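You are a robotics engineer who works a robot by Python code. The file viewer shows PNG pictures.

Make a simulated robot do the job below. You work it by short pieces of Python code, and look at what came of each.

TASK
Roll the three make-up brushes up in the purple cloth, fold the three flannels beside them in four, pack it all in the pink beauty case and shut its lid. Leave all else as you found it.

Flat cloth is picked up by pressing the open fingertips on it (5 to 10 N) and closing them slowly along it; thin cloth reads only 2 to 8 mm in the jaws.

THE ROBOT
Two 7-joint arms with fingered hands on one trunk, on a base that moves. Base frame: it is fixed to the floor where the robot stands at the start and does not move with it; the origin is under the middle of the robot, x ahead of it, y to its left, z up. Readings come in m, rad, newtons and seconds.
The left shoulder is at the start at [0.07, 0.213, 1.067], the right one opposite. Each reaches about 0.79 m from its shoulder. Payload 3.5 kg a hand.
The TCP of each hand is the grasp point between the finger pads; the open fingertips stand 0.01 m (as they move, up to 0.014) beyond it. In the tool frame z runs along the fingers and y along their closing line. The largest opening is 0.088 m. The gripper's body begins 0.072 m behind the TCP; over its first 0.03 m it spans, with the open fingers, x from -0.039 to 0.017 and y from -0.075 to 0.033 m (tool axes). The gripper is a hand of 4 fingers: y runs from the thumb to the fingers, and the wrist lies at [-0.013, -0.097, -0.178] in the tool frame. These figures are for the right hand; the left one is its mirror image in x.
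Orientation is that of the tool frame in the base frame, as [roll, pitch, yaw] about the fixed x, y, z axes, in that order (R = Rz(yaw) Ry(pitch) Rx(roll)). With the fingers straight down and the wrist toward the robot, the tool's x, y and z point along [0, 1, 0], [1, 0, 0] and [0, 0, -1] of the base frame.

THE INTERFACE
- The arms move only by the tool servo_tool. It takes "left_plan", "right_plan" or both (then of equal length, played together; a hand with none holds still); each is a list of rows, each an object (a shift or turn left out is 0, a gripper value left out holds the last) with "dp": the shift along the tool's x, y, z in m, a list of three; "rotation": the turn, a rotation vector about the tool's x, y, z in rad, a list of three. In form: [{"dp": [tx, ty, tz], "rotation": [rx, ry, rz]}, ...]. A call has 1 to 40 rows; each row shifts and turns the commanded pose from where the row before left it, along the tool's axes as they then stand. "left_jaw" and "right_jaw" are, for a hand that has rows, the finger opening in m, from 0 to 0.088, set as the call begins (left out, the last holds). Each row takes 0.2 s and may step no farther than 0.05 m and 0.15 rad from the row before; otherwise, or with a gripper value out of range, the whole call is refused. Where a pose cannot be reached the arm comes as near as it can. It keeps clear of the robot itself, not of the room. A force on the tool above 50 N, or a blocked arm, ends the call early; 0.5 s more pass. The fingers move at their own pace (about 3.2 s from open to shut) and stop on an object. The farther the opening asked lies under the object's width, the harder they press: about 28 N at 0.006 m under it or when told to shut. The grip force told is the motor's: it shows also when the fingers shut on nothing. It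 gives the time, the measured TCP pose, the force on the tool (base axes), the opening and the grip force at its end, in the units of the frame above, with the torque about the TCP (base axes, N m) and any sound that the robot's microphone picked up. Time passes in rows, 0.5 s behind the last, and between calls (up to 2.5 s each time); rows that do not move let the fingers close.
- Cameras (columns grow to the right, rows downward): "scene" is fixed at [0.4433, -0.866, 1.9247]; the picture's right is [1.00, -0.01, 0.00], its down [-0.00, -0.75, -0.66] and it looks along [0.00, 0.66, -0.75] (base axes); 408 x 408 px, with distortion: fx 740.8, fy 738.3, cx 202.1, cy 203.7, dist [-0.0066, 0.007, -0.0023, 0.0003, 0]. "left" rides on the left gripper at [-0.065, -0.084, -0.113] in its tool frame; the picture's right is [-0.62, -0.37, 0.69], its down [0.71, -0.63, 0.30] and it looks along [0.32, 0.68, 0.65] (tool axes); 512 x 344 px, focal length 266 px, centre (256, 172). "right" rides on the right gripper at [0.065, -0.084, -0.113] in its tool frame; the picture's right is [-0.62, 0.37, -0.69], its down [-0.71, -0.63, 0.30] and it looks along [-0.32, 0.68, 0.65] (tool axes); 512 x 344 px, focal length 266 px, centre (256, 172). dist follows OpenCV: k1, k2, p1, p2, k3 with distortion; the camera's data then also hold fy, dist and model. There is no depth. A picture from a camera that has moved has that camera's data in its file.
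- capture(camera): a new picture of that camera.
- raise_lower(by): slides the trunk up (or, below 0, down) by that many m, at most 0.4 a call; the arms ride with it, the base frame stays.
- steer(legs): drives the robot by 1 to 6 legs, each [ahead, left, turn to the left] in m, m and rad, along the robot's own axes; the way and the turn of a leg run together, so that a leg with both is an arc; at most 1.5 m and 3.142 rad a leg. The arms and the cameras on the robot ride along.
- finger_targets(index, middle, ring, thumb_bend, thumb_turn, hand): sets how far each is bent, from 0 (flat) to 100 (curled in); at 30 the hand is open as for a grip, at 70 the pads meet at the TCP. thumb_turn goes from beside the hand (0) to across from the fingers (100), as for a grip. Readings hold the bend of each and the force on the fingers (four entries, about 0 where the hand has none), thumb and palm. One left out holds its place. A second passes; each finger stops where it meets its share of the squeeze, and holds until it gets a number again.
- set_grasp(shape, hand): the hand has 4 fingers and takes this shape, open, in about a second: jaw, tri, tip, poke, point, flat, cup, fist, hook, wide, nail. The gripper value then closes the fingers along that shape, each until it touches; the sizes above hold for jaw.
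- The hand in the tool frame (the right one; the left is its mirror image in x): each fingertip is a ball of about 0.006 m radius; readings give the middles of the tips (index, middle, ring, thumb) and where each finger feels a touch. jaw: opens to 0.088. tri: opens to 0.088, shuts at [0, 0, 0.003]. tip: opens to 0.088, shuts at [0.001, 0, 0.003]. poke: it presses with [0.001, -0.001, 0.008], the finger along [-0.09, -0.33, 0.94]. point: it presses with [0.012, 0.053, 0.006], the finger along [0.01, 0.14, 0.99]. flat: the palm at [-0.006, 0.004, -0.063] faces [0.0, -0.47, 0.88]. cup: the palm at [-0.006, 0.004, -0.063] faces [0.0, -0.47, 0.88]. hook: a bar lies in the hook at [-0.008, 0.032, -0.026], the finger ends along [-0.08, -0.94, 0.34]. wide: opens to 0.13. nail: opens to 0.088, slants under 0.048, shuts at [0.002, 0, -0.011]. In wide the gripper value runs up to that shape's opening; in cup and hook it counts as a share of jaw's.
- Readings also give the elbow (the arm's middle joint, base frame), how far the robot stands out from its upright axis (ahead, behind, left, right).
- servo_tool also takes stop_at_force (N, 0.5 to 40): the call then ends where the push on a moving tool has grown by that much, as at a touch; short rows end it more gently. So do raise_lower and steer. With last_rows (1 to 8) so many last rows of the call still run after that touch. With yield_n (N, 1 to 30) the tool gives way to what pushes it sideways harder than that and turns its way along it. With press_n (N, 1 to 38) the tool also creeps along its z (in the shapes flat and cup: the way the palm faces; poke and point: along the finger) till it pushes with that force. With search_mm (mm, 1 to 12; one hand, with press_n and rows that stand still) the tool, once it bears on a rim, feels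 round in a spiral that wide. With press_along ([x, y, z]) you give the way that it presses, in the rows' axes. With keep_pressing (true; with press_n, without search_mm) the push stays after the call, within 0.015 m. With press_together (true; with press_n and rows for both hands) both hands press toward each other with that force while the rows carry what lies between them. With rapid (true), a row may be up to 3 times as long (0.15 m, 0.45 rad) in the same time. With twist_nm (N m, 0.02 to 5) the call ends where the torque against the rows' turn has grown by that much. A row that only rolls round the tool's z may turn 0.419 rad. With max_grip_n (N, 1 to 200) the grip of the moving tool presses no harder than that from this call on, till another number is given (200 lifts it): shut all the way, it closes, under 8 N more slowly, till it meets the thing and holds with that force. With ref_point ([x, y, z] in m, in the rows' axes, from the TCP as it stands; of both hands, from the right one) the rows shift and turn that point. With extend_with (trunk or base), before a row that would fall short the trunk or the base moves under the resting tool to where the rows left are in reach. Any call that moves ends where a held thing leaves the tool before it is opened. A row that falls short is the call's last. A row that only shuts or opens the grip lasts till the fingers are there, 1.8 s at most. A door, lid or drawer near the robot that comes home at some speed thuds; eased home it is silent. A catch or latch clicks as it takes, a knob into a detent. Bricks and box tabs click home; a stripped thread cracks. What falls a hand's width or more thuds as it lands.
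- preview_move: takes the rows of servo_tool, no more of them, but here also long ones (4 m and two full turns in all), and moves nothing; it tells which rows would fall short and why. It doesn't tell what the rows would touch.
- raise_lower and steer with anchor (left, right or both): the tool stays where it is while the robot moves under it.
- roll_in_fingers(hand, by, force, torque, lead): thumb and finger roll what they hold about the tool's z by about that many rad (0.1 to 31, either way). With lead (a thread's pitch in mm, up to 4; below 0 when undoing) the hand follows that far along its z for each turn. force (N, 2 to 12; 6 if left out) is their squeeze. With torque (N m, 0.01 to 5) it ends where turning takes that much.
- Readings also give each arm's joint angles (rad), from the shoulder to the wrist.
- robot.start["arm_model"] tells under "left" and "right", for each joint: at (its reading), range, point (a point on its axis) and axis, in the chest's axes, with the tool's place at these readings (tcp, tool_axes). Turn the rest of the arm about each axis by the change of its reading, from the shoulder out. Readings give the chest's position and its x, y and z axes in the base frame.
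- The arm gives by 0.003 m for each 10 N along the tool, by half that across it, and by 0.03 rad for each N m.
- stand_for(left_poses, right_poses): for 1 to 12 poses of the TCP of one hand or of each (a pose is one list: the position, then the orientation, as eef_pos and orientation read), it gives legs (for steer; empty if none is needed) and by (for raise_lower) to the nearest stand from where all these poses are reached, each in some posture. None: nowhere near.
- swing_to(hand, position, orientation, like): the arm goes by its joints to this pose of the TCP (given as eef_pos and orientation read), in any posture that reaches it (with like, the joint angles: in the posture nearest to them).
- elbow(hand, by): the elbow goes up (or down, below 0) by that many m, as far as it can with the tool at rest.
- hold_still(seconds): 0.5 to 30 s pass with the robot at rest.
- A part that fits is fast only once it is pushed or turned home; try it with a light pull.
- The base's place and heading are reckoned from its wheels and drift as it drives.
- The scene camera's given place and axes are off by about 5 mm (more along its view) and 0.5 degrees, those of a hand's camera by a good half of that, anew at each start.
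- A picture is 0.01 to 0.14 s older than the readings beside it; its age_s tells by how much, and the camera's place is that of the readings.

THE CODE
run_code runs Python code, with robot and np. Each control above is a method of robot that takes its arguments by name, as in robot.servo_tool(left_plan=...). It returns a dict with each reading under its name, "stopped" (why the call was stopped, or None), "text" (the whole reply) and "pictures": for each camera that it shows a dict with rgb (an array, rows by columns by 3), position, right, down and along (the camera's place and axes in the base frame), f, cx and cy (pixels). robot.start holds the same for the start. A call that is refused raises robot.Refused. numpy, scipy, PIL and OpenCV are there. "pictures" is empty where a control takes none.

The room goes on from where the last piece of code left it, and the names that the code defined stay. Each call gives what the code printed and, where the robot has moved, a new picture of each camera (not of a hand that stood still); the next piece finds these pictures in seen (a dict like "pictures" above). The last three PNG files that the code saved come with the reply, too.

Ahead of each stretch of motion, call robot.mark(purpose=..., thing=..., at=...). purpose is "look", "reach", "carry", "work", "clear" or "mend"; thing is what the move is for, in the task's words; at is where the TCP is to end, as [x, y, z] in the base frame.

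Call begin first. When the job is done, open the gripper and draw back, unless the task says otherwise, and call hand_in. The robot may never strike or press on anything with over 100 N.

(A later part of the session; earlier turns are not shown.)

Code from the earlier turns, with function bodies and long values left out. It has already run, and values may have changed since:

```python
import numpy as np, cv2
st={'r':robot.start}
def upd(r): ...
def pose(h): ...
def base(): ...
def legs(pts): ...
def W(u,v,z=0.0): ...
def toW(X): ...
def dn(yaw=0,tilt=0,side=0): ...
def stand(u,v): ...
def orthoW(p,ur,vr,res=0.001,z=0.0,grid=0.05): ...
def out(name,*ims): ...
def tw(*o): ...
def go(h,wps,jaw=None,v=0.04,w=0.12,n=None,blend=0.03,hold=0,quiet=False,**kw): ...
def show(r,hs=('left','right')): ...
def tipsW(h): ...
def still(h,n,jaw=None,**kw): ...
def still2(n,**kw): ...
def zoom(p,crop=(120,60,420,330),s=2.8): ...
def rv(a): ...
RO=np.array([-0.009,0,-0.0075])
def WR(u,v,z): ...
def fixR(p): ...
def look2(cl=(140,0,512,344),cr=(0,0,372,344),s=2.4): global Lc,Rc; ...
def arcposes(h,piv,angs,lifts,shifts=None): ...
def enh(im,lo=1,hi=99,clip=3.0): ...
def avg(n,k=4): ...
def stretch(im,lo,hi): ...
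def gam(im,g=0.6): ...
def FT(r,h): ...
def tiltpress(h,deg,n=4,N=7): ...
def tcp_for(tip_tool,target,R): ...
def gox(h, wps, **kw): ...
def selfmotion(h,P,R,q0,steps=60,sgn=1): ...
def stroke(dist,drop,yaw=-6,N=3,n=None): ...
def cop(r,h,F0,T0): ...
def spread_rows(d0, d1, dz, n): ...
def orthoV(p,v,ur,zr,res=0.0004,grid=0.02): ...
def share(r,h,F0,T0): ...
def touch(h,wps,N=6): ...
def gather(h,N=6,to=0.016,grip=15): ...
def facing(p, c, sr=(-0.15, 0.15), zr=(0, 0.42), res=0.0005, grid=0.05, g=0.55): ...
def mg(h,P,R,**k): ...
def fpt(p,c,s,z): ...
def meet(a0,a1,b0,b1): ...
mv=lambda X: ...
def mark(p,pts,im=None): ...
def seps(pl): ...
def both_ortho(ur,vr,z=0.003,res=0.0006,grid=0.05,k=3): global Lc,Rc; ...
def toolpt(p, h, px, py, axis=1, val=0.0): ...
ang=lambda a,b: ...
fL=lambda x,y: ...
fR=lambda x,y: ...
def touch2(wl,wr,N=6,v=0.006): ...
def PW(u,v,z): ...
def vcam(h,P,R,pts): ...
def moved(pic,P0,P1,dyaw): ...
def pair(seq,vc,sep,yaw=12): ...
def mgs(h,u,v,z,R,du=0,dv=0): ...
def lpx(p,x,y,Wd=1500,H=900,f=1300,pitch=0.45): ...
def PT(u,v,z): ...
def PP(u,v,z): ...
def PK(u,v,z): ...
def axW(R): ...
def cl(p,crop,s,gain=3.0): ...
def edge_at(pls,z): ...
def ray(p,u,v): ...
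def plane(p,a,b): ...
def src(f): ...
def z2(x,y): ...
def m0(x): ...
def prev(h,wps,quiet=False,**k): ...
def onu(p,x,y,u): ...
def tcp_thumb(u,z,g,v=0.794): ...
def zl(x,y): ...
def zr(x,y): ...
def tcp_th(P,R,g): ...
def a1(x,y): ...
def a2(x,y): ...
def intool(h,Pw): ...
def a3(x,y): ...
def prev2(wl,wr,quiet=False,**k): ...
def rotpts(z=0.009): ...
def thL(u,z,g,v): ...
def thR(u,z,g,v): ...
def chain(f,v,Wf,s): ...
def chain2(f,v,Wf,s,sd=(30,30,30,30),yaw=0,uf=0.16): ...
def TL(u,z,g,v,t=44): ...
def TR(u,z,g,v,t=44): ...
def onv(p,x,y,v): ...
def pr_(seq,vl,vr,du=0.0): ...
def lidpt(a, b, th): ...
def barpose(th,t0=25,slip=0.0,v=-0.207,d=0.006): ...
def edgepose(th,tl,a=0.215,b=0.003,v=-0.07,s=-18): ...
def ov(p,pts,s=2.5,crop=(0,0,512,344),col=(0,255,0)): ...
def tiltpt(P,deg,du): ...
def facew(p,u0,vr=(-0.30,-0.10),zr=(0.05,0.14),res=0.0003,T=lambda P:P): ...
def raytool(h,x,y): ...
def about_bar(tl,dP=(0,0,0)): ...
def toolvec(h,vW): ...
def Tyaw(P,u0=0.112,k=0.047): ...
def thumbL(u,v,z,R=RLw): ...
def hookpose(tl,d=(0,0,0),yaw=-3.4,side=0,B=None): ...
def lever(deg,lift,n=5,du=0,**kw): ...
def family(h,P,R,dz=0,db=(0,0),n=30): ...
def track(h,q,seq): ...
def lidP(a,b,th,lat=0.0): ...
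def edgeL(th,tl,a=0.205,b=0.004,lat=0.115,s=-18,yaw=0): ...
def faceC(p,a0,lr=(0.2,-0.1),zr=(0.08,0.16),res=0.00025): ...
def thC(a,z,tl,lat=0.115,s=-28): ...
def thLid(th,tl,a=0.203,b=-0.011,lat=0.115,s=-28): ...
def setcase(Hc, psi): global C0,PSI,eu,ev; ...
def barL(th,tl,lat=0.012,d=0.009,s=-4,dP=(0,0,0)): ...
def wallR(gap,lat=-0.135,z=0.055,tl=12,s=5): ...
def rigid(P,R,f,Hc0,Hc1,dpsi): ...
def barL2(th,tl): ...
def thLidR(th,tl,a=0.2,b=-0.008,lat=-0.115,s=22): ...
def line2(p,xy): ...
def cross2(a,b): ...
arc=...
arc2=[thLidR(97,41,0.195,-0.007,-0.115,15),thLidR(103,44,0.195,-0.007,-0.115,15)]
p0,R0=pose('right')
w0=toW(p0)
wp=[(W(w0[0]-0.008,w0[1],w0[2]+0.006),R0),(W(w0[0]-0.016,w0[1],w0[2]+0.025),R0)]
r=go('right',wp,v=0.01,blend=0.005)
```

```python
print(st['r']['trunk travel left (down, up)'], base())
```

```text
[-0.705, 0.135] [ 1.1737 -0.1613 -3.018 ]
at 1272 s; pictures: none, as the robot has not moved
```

```python
wp=[(W(0.34,-0.312,0.365),dn(0,40,15)),(W(0.22,-0.33,0.35),dn(0,25,17)),(WR(0.11,-0.345,0.30),dn(0,12,18))]
print(prev('right',wp,quiet=True))
robot.mark(purpose='clear',thing='lid of the pink beauty case',at=list(wp[-1][0]))
r=go('right',wp)
robot.mark(purpose='reach',thing='teal flannel',at=list(W(0.06,0.64,0.32)))
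r=upd(robot.steer(legs=legs([stand(-0.43,0.10),stand(-0.425,0.475)])))
show(r); b=base(); print(toW([b[0],b[1],0]),np.degrees(b[2])+360)
pl_=avg('left');pr_=avg('right')
out('a.png',gam(orthoW(pl_,(-0.05,0.4),(0.25,0.8),0.0007,0.012),0.7),gam(orthoW(pr_,(-0.05,0.4),(0.25,0.8),0.0007,0.012),0.7))
```

```text
every row is in reach
t 1273.9 stopped: None
  right [ 0.1013 -0.3439  0.2907] F [0.7 0.5 1.2] gap 0.0489 grip 0.0 ff [0.0, 0.0, 0.0, 0.0, 0.0, 0.0] q [ 2.53  0.92  1.18  2.2   1.04  0.07 -0.15]
t 1278.2 stopped: None
  left [0.0612 0.6486 0.3217] F [-0.4  0.7 -1.3] gap 0.0248 grip 0.0 ff [0.0, 0.0, 0.1, 0.0, 0.0, 0.0] q [ 2.54  0.95  1.27  2.12  1.13 -0.03 -0.23]
  right [0.0605 0.3335 0.2904] F [0.3 1.4 1.1] gap 0.0489 grip 0.2 ff [0.1, 0.0, 0.1, 0.1, 0.0, 0.0] q [ 2.53  0.92  1.18  2.2   1.04  0.07 -0.15]
[-0.4267  0.4885 -0.843 ] 187.02404165000445
at 1278 s; pictures: scene, right, left, a.png
```

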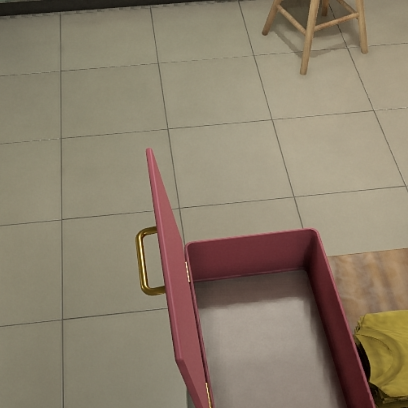

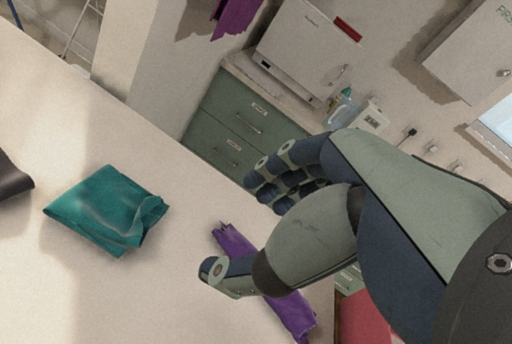

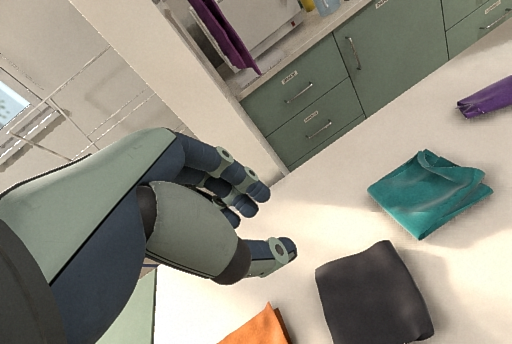

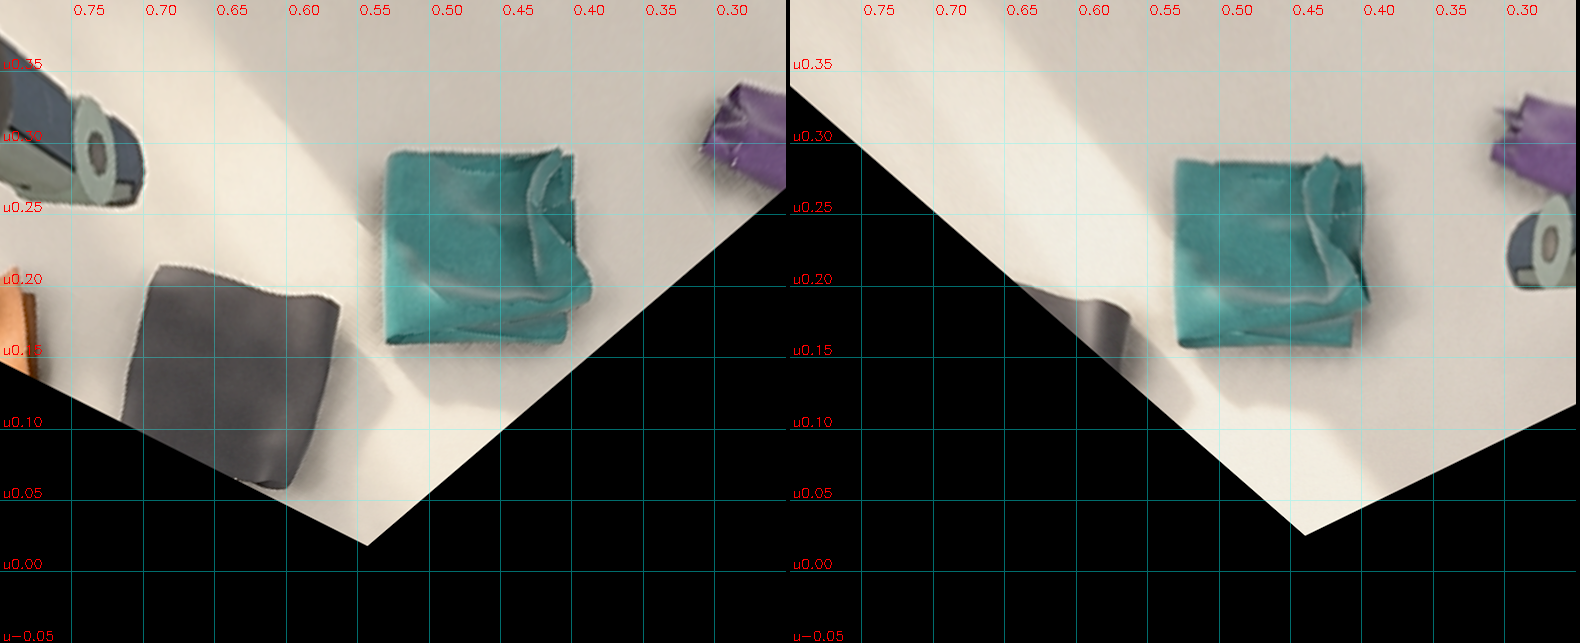

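```python
pl_=avg('left',8);pr_=avg('right',8)
out('a.png',gam(zoom(pl_,(355,135,505,255),6.4),0.7),gam(zoom(pr_,(30,150,180,270),6.4),0.7))
```

```text
at 1278 s; pictures: a.png
```

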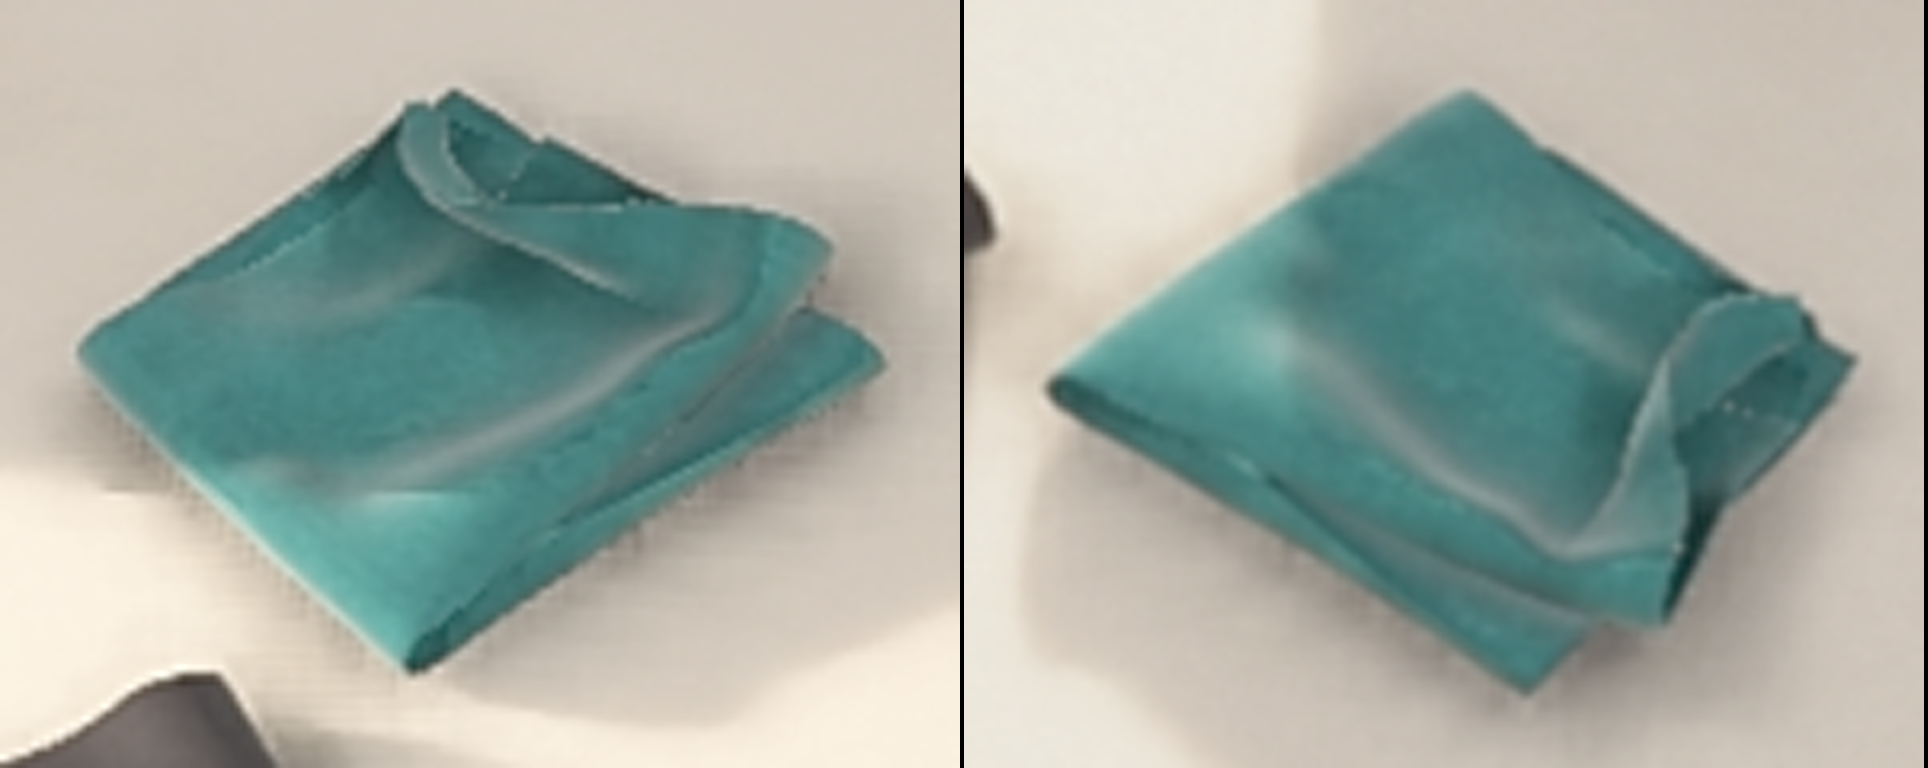

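```python
c0=np.array([0.226,0.468]);off=np.array([0.0,0.019])
def slideR(c,psi,z=0.016):
    a=np.radians(psi);o=np.array([[np.cos(a),-np.sin(a)],[np.sin(a),np.cos(a)]])@off
    return (WR(*(np.array(c)+o),z),dn(psi,0,0))
seq=[slideR((0.205,0.460),18),slideR((0.182,0.455),38),slideR((0.158,0.456),58),slideR((0.13,0.464),77),slideR((0.10,0.473),90),slideR((0.039,0.478),90)]
app=[(WR(0.19,0.44,0.14),dn(0,5,6)),slideR(c0,0,0.05),slideR(c0,0,0.016)]
print(prev('right',app+seq,v=0.05,w=0.14,quiet=True))
print(np.array(st['r']['chest position']), [toW(s[0]).round(3) for s in seq])
```

```text
every row is in reach
[ 1.295  -0.8321  1.1415] [array([0.19 , 0.478, 0.008]), array([0.161, 0.47 , 0.008]), array([0.133, 0.466, 0.008]), array([0.102, 0.468, 0.008]), array([0.072, 0.473, 0.008]), array([0.011, 0.478, 0.008])]
at 1278 s; pictures: scene
```

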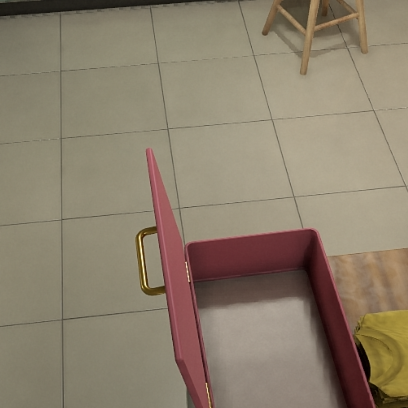

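```python
robot.mark(purpose='reach',thing='teal flannel',at=list(app[-1][0]))
r=go('right',[app[0],slideR(c0,0,0.055),slideR(c0,0,0.036)],jaw=0.06)
print(tipsW('right').round(4)-RO)
pl_=avg('left',4);pr_=avg('right',4)
out('a.png',gam(zoom(pl_,(330,90,512,270),4.5),0.7),gam(zoom(pr_,(80,100,360,330),3.5),0.7))
```

```text
t 1281.5 stopped: None
  right [0.2171 0.489  0.0283] F [0.8 0.4 0.7] gap 0.0578 grip 0.0 ff [0.0, 0.0, 0.1, 0.0, 0.1, 0.0] q [ 1.8  -0.09  0.91  1.06  0.84  0.09 -0.32]
[[0.2628 0.4945 0.0332]
 [0.2619 0.4805 0.0331]
 [0.2627 0.4663 0.0356]
 [0.1902 0.4891 0.034 ]]
at 1282 s; pictures: scene, right, left, a.png
```

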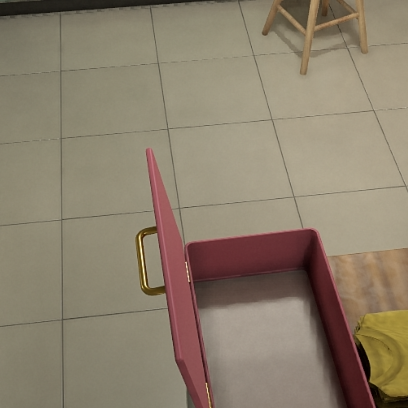

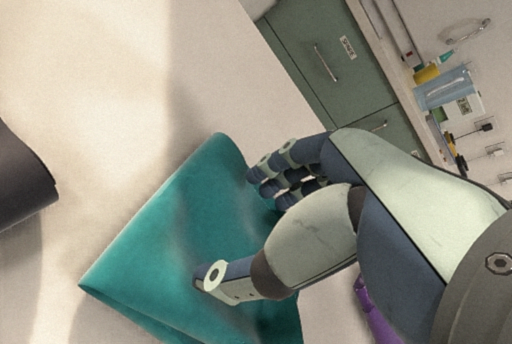

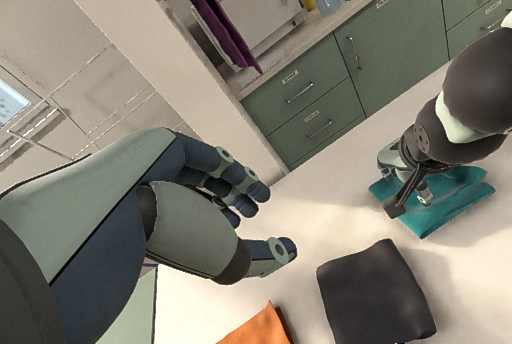

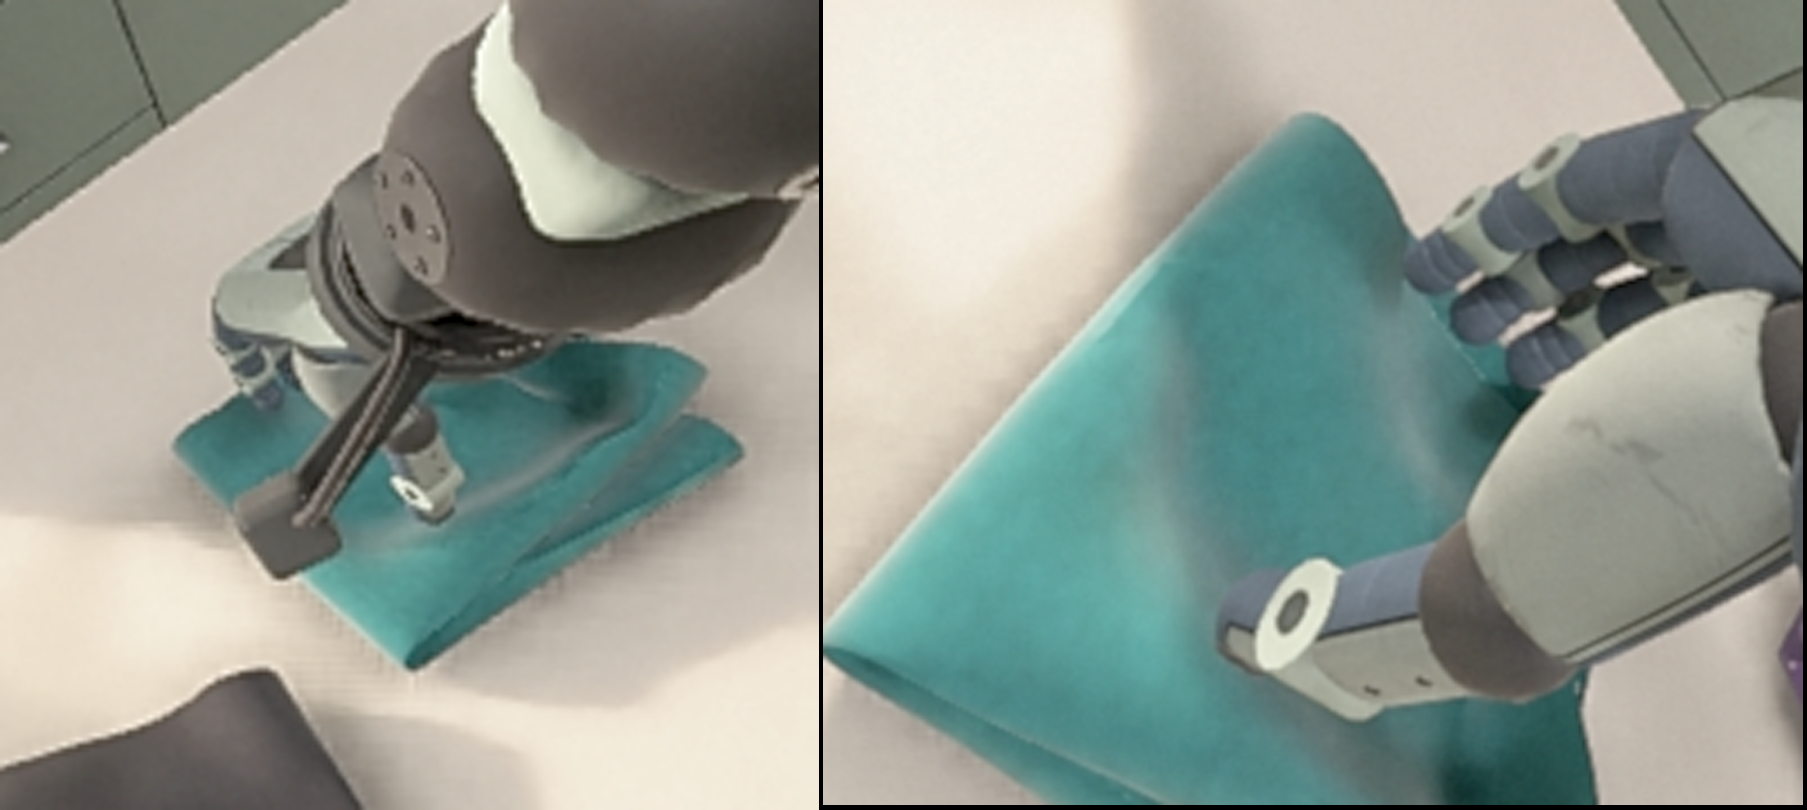

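```python
robot.mark(purpose='reach',thing='teal flannel',at=list(slideR(c0,0,0.012)[0]))
r=touch('right',[slideR(c0,0,0.006)],N=4)
show(r,['right'])
```

```text
right finger share 0.69 [0.3 0.9 3.2] z [0.0064 0.0051 0.0088 0.006 ]
t 1285.0 stopped: None
  right [0.2182 0.4867 0.0014] F [1.1 1.3 3.9] gap 0.0602 grip 0.1 ff [0.0, 0.0, 0.1, 0.0, 0.1, 0.1] q [ 1.74 -0.1   0.87  1.02  0.8   0.11 -0.32]
at 1285 s; pictures: scene, right
```

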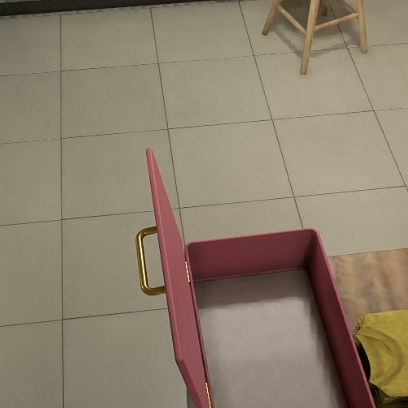

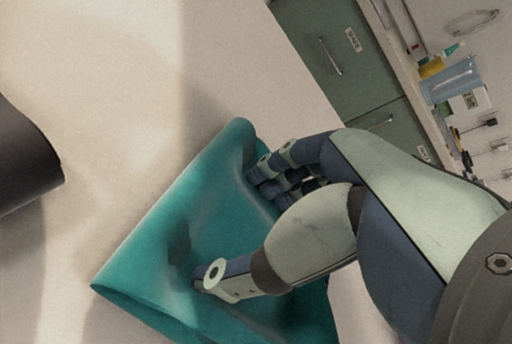

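```python
z0=0.009
seq=[slideR((0.205,0.460),18,z0),slideR((0.182,0.455),38,z0),slideR((0.158,0.456),58,z0),slideR((0.13,0.464),77,z0),slideR((0.10,0.473),90,z0)]
robot.mark(purpose='carry',thing='teal flannel',at=list(seq[-1][0]))
r=go('right',seq,v=0.012,w=0.075,blend=0.01,press_n=3.5)
pl_=avg('left',4);pr_=avg('right',4)
out('a.png',gam(orthoW(pl_,(-0.05,0.35),(0.3,0.7),0.0005,0.012),0.7),gam(orthoW(pr_,(-0.05,0.35),(0.3,0.7),0.0005,0.012),0.7))
```

```text
t 1290.2 stopped: None
  right [0.072  0.4727 0.0037] F [ 1.8 -0.1  3. ] gap 0.03 grip 0.1 ff [0.0, 0.0, 0.1, 0.1, 0.1, 0.1] q [ 1.94  0.22  0.59  1.54 -0.03 -0.46 -1.52]
at 1290 s; pictures: scene, right, a.png
```

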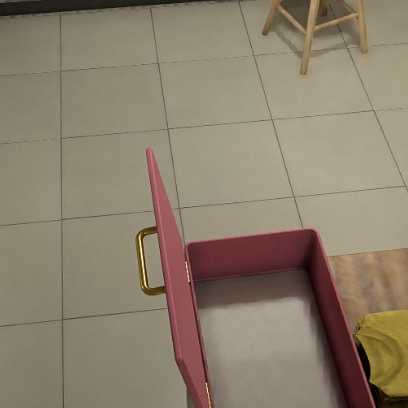

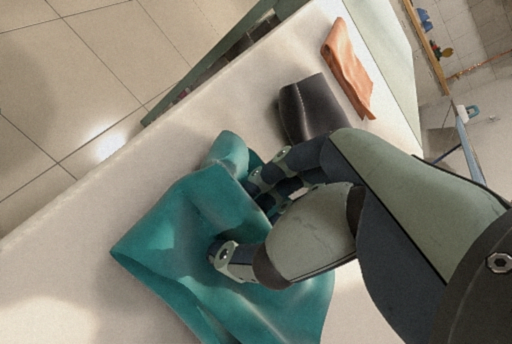

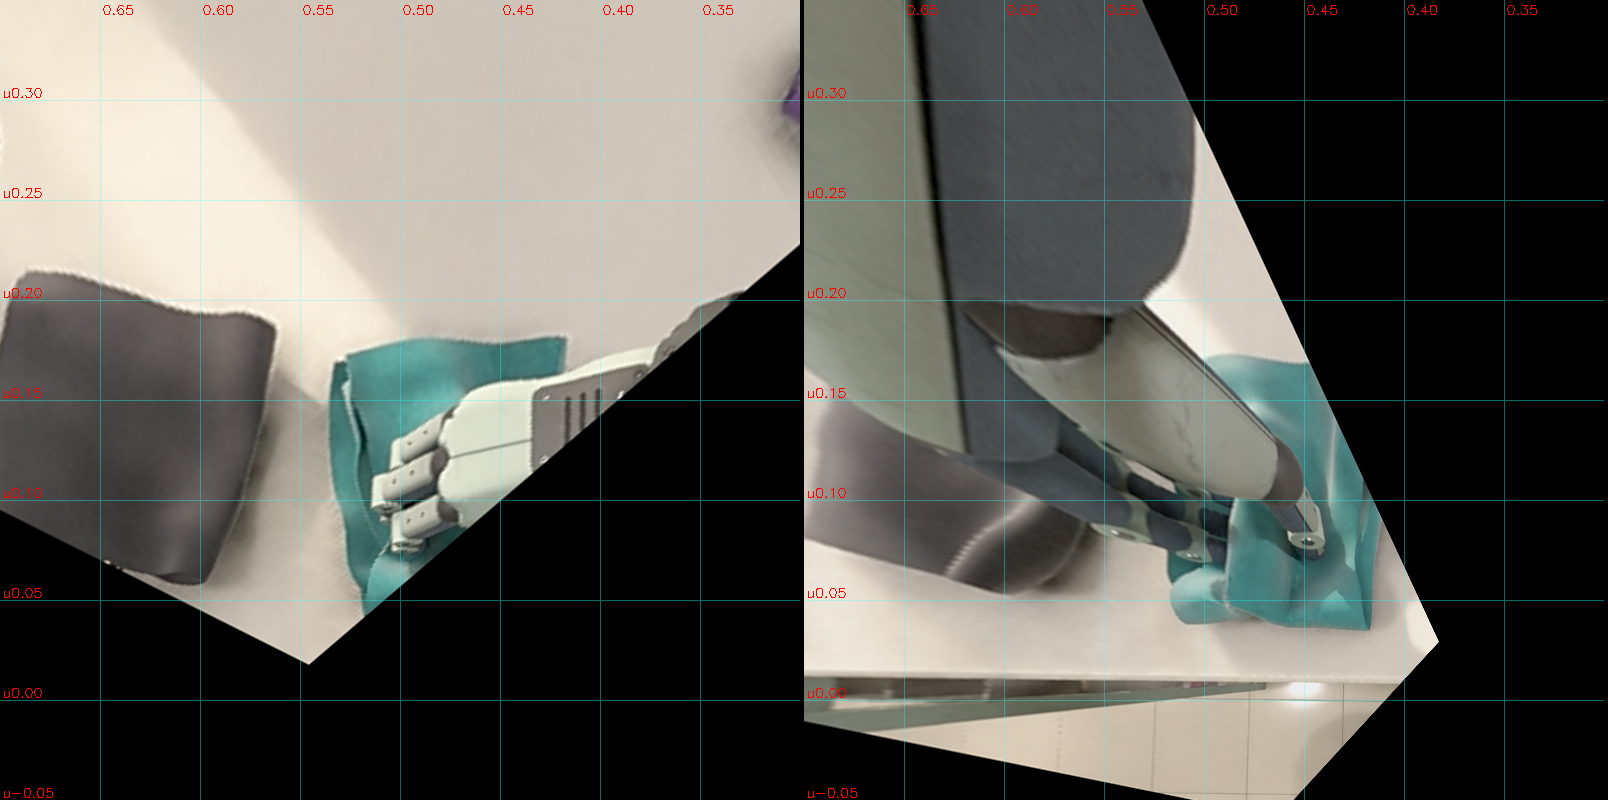

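```python
print(r['text'])
print(tipsW('right').round(4)-RO)
out('a.png',gam(zoom(pl_,(330,130,512,344),4),0.7),gam(zoom(pr_,(80,100,360,344),3.5),0.7))
```

```text
t: 1290.2
left_eef_pos: [0.8384, -1.0601, 1.1644]
left_orientation: [2.922, 0.304, -1.515]
left_force: [0.4, -0.4, -1.6]
left_ft_torque: [0.11, 0.16, -0.01]
left_finger_gap: 0.0248
left_gripper_force: 0.1
left_shape: jaw
left_bend: [58.0, 59.0, 58.0, 59.0, 100.0]
left_finger forces: [0.1, 0.0, 0.1, 0.0, 0.0, 0.1]
left_fingertips: [[-0.0054, 0.0186, 0.003], [0.0088, 0.018, 0.0026], [0.0234, 0.0189, -0.0003], [-0.0002, -0.0203, 0.003]]
left_joint angles: [2.543, 0.953, 1.272, 2.121, 1.126, -0.03, -0.232]
left_elbow: [1.1669, -1.2909, 1.297]
right_eef_pos: [0.8048, -0.883, 0.8467]
right_orientation: [3.135, -0.005, 0.119]
right_force: [-1.8, -0.1, 3.0]
right_ft_torque: [0.04, -0.07, 0.03]
right_finger_gap: 0.03
right_gripper_force: 0.1
right_shape: jaw
right_bend: [59.0, 58.0, 63.0, 55.0, 100.0]
right_finger forces: [0.0, 0.0, 0.1, 0.1, 0.1, 0.1]
right_fingertips: [[0.0049, 0.0175, 0.0034], [-0.0091, 0.0188, 0.0036], [-0.0236, 0.0143, 0.0003], [0.0001, -0.0224, 0.0017]]
right_joint angles: [1.941, 0.225, 0.59, 1.545, -0.031, -0.456, -1.525]
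right_elbow: [0.9191, -0.6161, 1.2251]
right joints allow a turn about the tool's z of: [2.618, -2.269]
trunk travel left (down, up): [-0.705, 0.135]
robot x, y, heading: [1.3016, -0.8366, -3.019]
stands out: [0.55, 0.26, 0.51, 0.33]
chest position: [1.2948, -0.8358, 1.1414]
chest axes: [[-0.9925, -0.1221, -0.0031], [0.1221, -0.9925, -0.0007], [-0.003, -0.0011, 1.0]]
[[0.0762 0.4903 0.0079]
 [0.0902 0.4915 0.0077]
 [0.1047 0.4868 0.0109]
 [0.0808 0.4503 0.0094]]
at 1290 s; pictures: a.png
```

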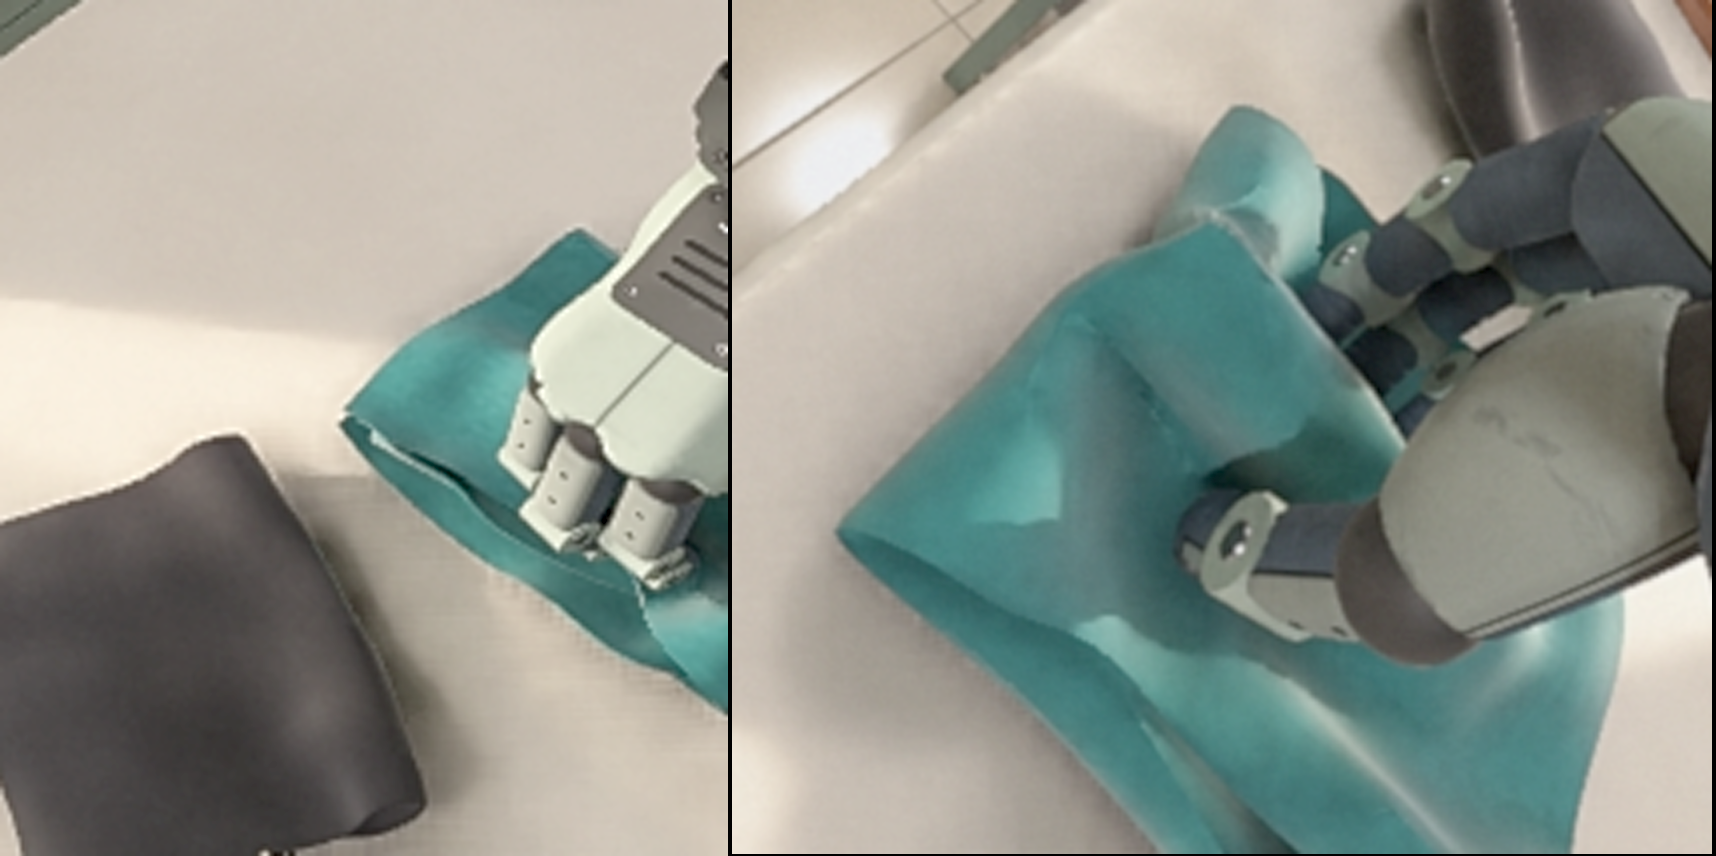

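```python
z0=0.011
wp=[slideR((0.075,0.474),90,z0)]
robot.mark(purpose='carry',thing='teal flannel',at=list(wp[-1][0]))
r=go('right',wp,v=0.004,jaw=0.064,press_n=3)
print(tipsW('right').round(4)-RO, r['right_bend'])
pl_=avg('left',4);pr_=avg('right',4)
out('a.png',gam(zoom(pl_,(330,130,512,344),4),0.7),gam(zoom(pr_,(80,100,360,344),3.5),0.7))
```

```text
t 1292.2 stopped: None
  right [0.0462 0.4747 0.0042] F [1.6 1.1 3.2] gap 0.0335 grip 1.3 ff [0.1, 0.0, 0.1, 0.0, 0.1, 0.0] q [ 1.98  0.24  0.58  1.67 -0.03 -0.37 -1.53]
[[0.0496 0.4966 0.0084]
 [0.0651 0.4986 0.0086]
 [0.0786 0.4937 0.0106]
 [0.0554 0.4545 0.01  ]] [56.0, 54.0, 58.0, 57.0, 100.0]
at 1292 s; pictures: scene, right, a.png
```

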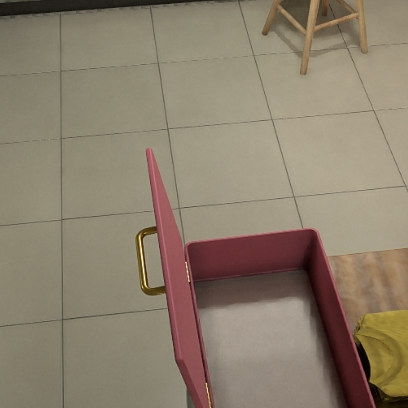

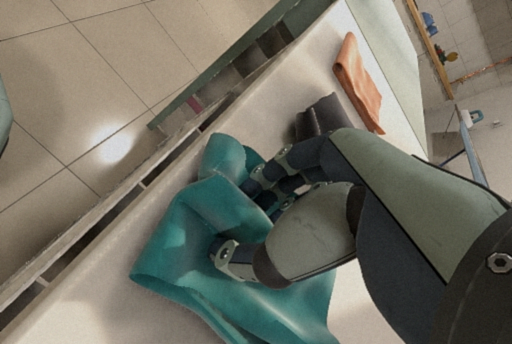

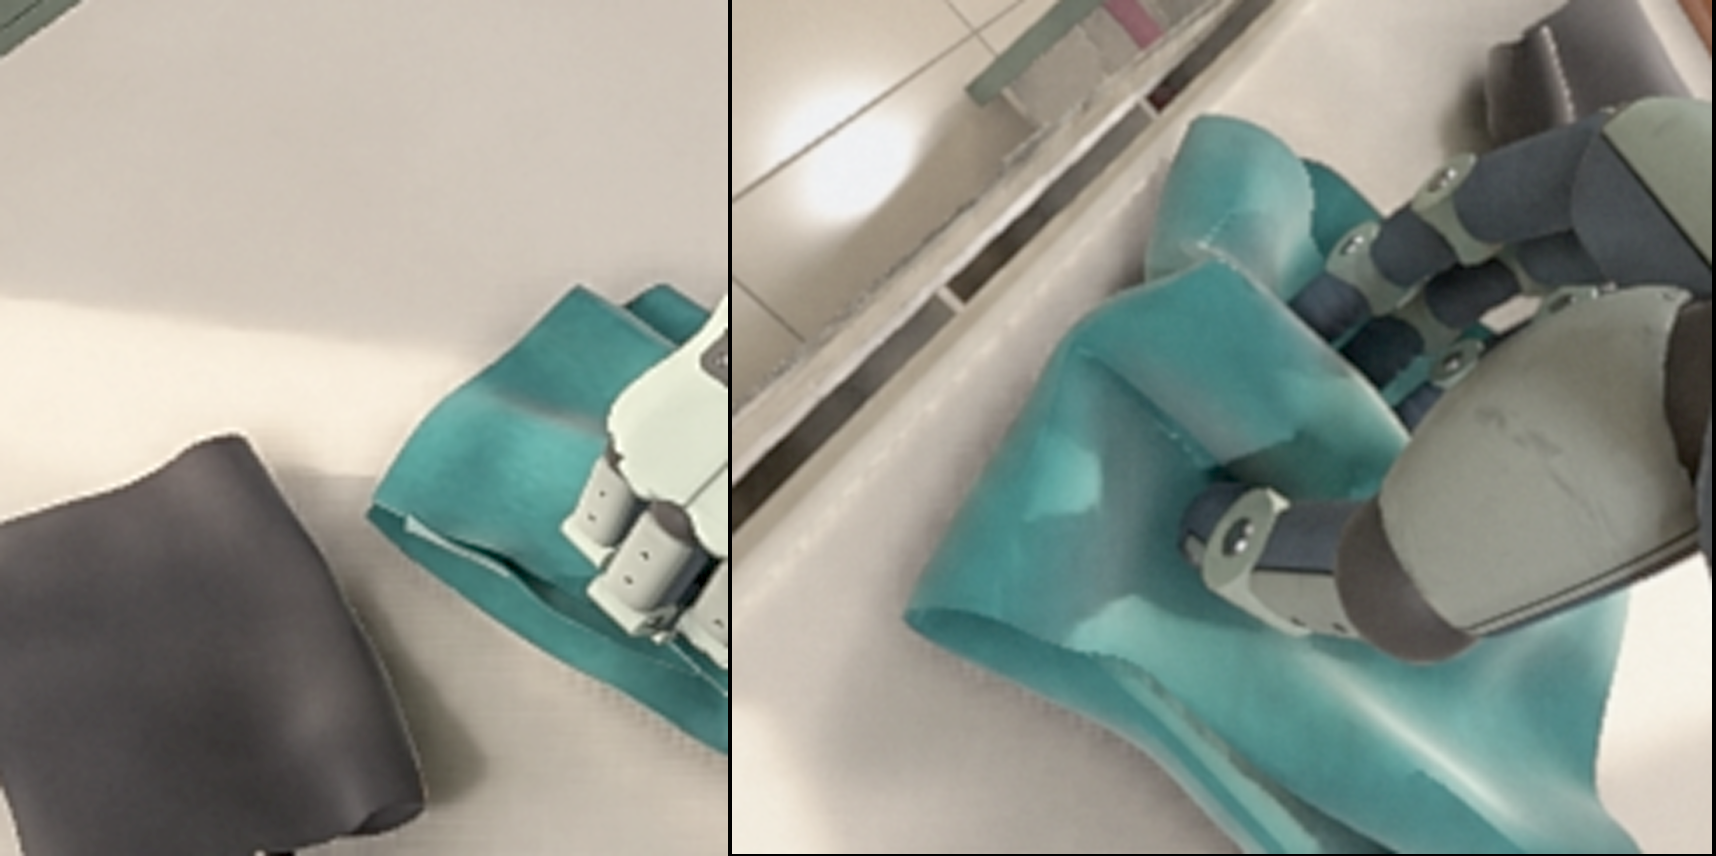

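```python
robot.mark(purpose='mend',thing='teal flannel',at=list(slideR((0.075,0.474),90,0.016)[0]))
p0,R0=pose('right');w0=toW(p0)
r=go('right',[(W(w0[0],w0[1],w0[2]+0.004),R0)],n=6,jaw=0.068,hold=2)
print(tipsW('right').round(4)-RO, r['right_bend'])
pl_=avg('left',4);pr_=avg('right',4)
out('a.png',gam(zoom(pl_,(330,130,512,344),4),0.7),gam(zoom(pr_,(80,100,360,344),3.5),0.7))
```

```text
t 1295.9 stopped: None
  right [0.0462 0.4753 0.0065] F [0.6 0.  0.5] gap 0.037 grip 0.2 ff [0.0, 0.0, 0.1, 0.0, 0.0, 0.1] q [ 1.99  0.24  0.58  1.67 -0.02 -0.38 -1.52]
[[0.0497 0.4997 0.0112]
 [0.064  0.5009 0.0111]
 [0.0778 0.4959 0.0142]
 [0.0553 0.4525 0.0124]] [53.0, 52.0, 57.0, 53.0, 100.0]
at 1296 s; pictures: scene, right, a.png
```

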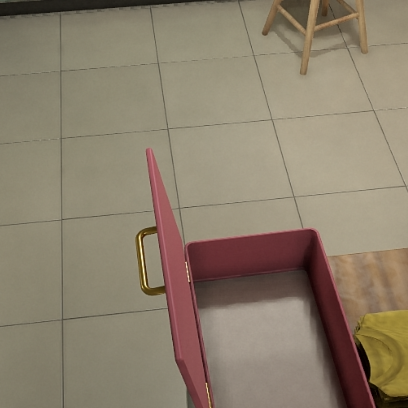

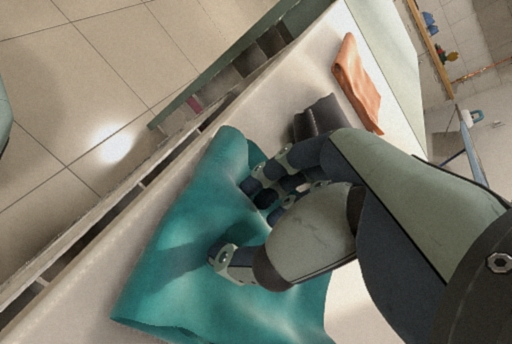

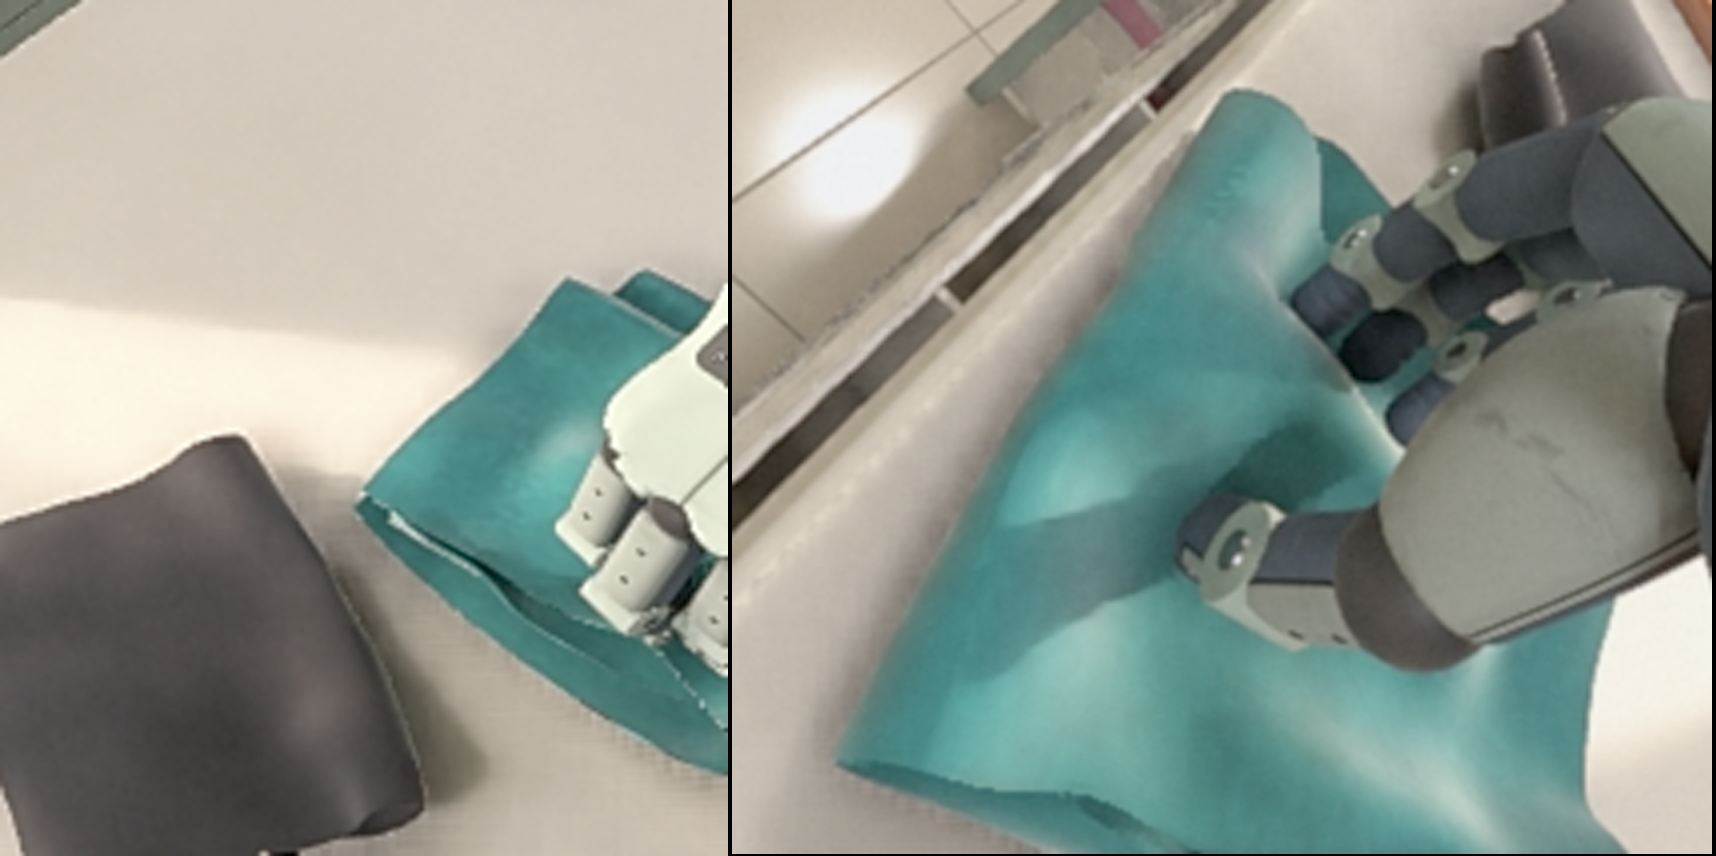

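```python
p0,R0=pose('right');w0=toW(p0)
wp=[(W(w0[0],w0[1],w0[2]+0.035),R0),(WR(0.065,0.465,0.075),dn(50,0,0)),(WR(0.075,0.46,0.075),dn(12,0,0))]
print(prev('right',wp,quiet=True))
robot.mark(purpose='reach',thing='teal flannel',at=list(wp[-1][0]))
r=go('right',wp[:1],v=0.02)
r=go('right',wp[1:],jaw=0.0,max_grip_n=8)
print(tipsW('right').round(4)-RO, r['right_bend'])
pl_=avg('left',4);pr_=avg('right',4)
out('a.png',gam(orthoW(pl_,(-0.05,0.25),(0.33,0.65),0.0004,0.012),0.7),gam(orthoW(pr_,(-0.05,0.25),(0.33,0.65),0.0004,0.012),0.7))
```

```text
every row is in reach
t 1297.2 stopped: None
  right [0.0463 0.4756 0.0422] F [0.6 0.2 0.3] gap 0.0694 grip 0.1 ff [0.0, 0.0, 0.0, 0.0, 0.0, 0.1] q [ 2.08  0.25  0.6   1.71 -0.01 -0.42 -1.48]
t 1300.3 stopped: None
  right [0.0663 0.4603 0.0675] F [0.6 0.1 0.5] gap 0.0 grip 3.3 ff [0.0, 0.0, 0.1, 0.0, 0.0, 0.0] q [2.24 0.08 0.77 1.99 0.68 0.3  0.01]
[[0.0775 0.4662 0.0706]
 [0.0792 0.452  0.0714]
 [0.0823 0.4389 0.075 ]
 [0.0695 0.4592 0.0717]] [69.0, 71.0, 71.0, 70.0, 100.0]
at 1300 s; pictures: scene, right, a.png
```

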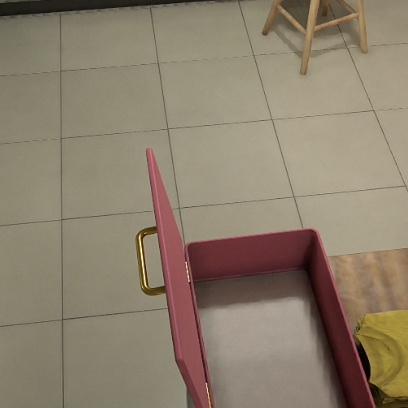

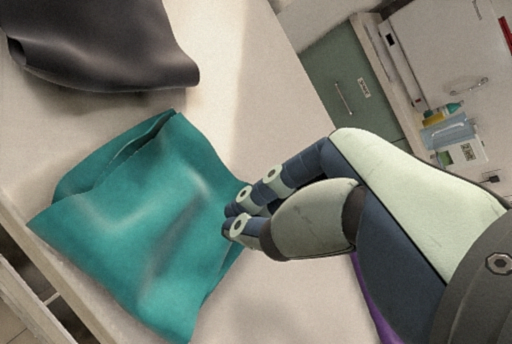

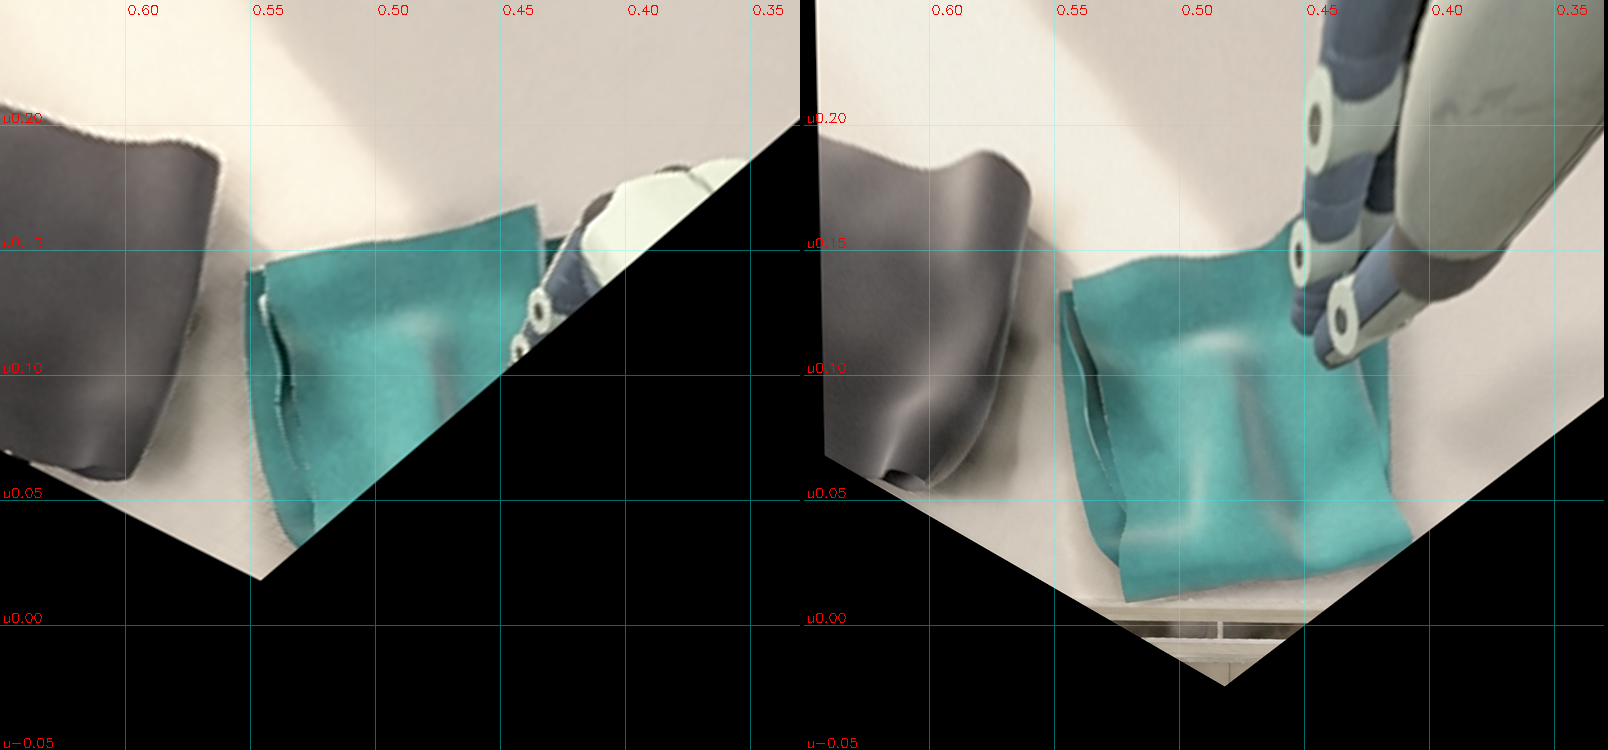

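```python
robot.mark(purpose='reach',thing='teal flannel',at=list(WR(0.067,0.477,0.012)))
r=go('right',[(WR(0.067,0.477,0.045),dn(12,0,0)),(WR(0.067,0.477,0.026),dn(12,0,0))],v=0.025,blend=0.01,quiet=True)
r=go('right',[(WR(0.067,0.477,0.004),dn(12,0,0))],v=0.005,stop_at_force=2.0)
z0=toW(pose('right')[0])[2]-RO[2]
robot.mark(purpose='carry',thing='teal flannel',at=list(WR(0.023,0.485,z0)))
r=go('right',[(WR(0.023,0.485,z0),dn(2,0,0))],v=0.005,press_n=3)
pl_=avg('left',4);pr_=avg('right',4)
out('a.png',gam(orthoW(pl_,(-0.05,0.25),(0.33,0.65),0.0004,0.012),0.7),gam(orthoW(pr_,(-0.05,0.25),(0.33,0.65),0.0004,0.012),0.7))
```

```text
t 1303.5 stopped: stopped in row 6 (right hand): the force on the tool changed by as much as was asked; the commanded pose now lies on the row's line, as far along as the tool got
  right [0.0585 0.4778 0.0037] F [0.2 0.3 1.5] gap 0.0 grip 8.4 ff [0.0, 0.0, 0.0, 0.0, 0.0, 0.0] q [ 2.06 -0.02  0.74  1.92  0.67  0.42  0.05]
t 1306.0 stopped: None
  right [0.0131 0.4839 0.0039] F [ 1.5 -0.3  3.1] gap 0.0 grip 7.9 ff [0.1, 0.1, 0.0, 0.1, 0.1, 0.1] q [ 2.08 -0.15  0.82  2.03  0.92  0.44  0.48]
at 1306 s; pictures: scene, right, a.png
```

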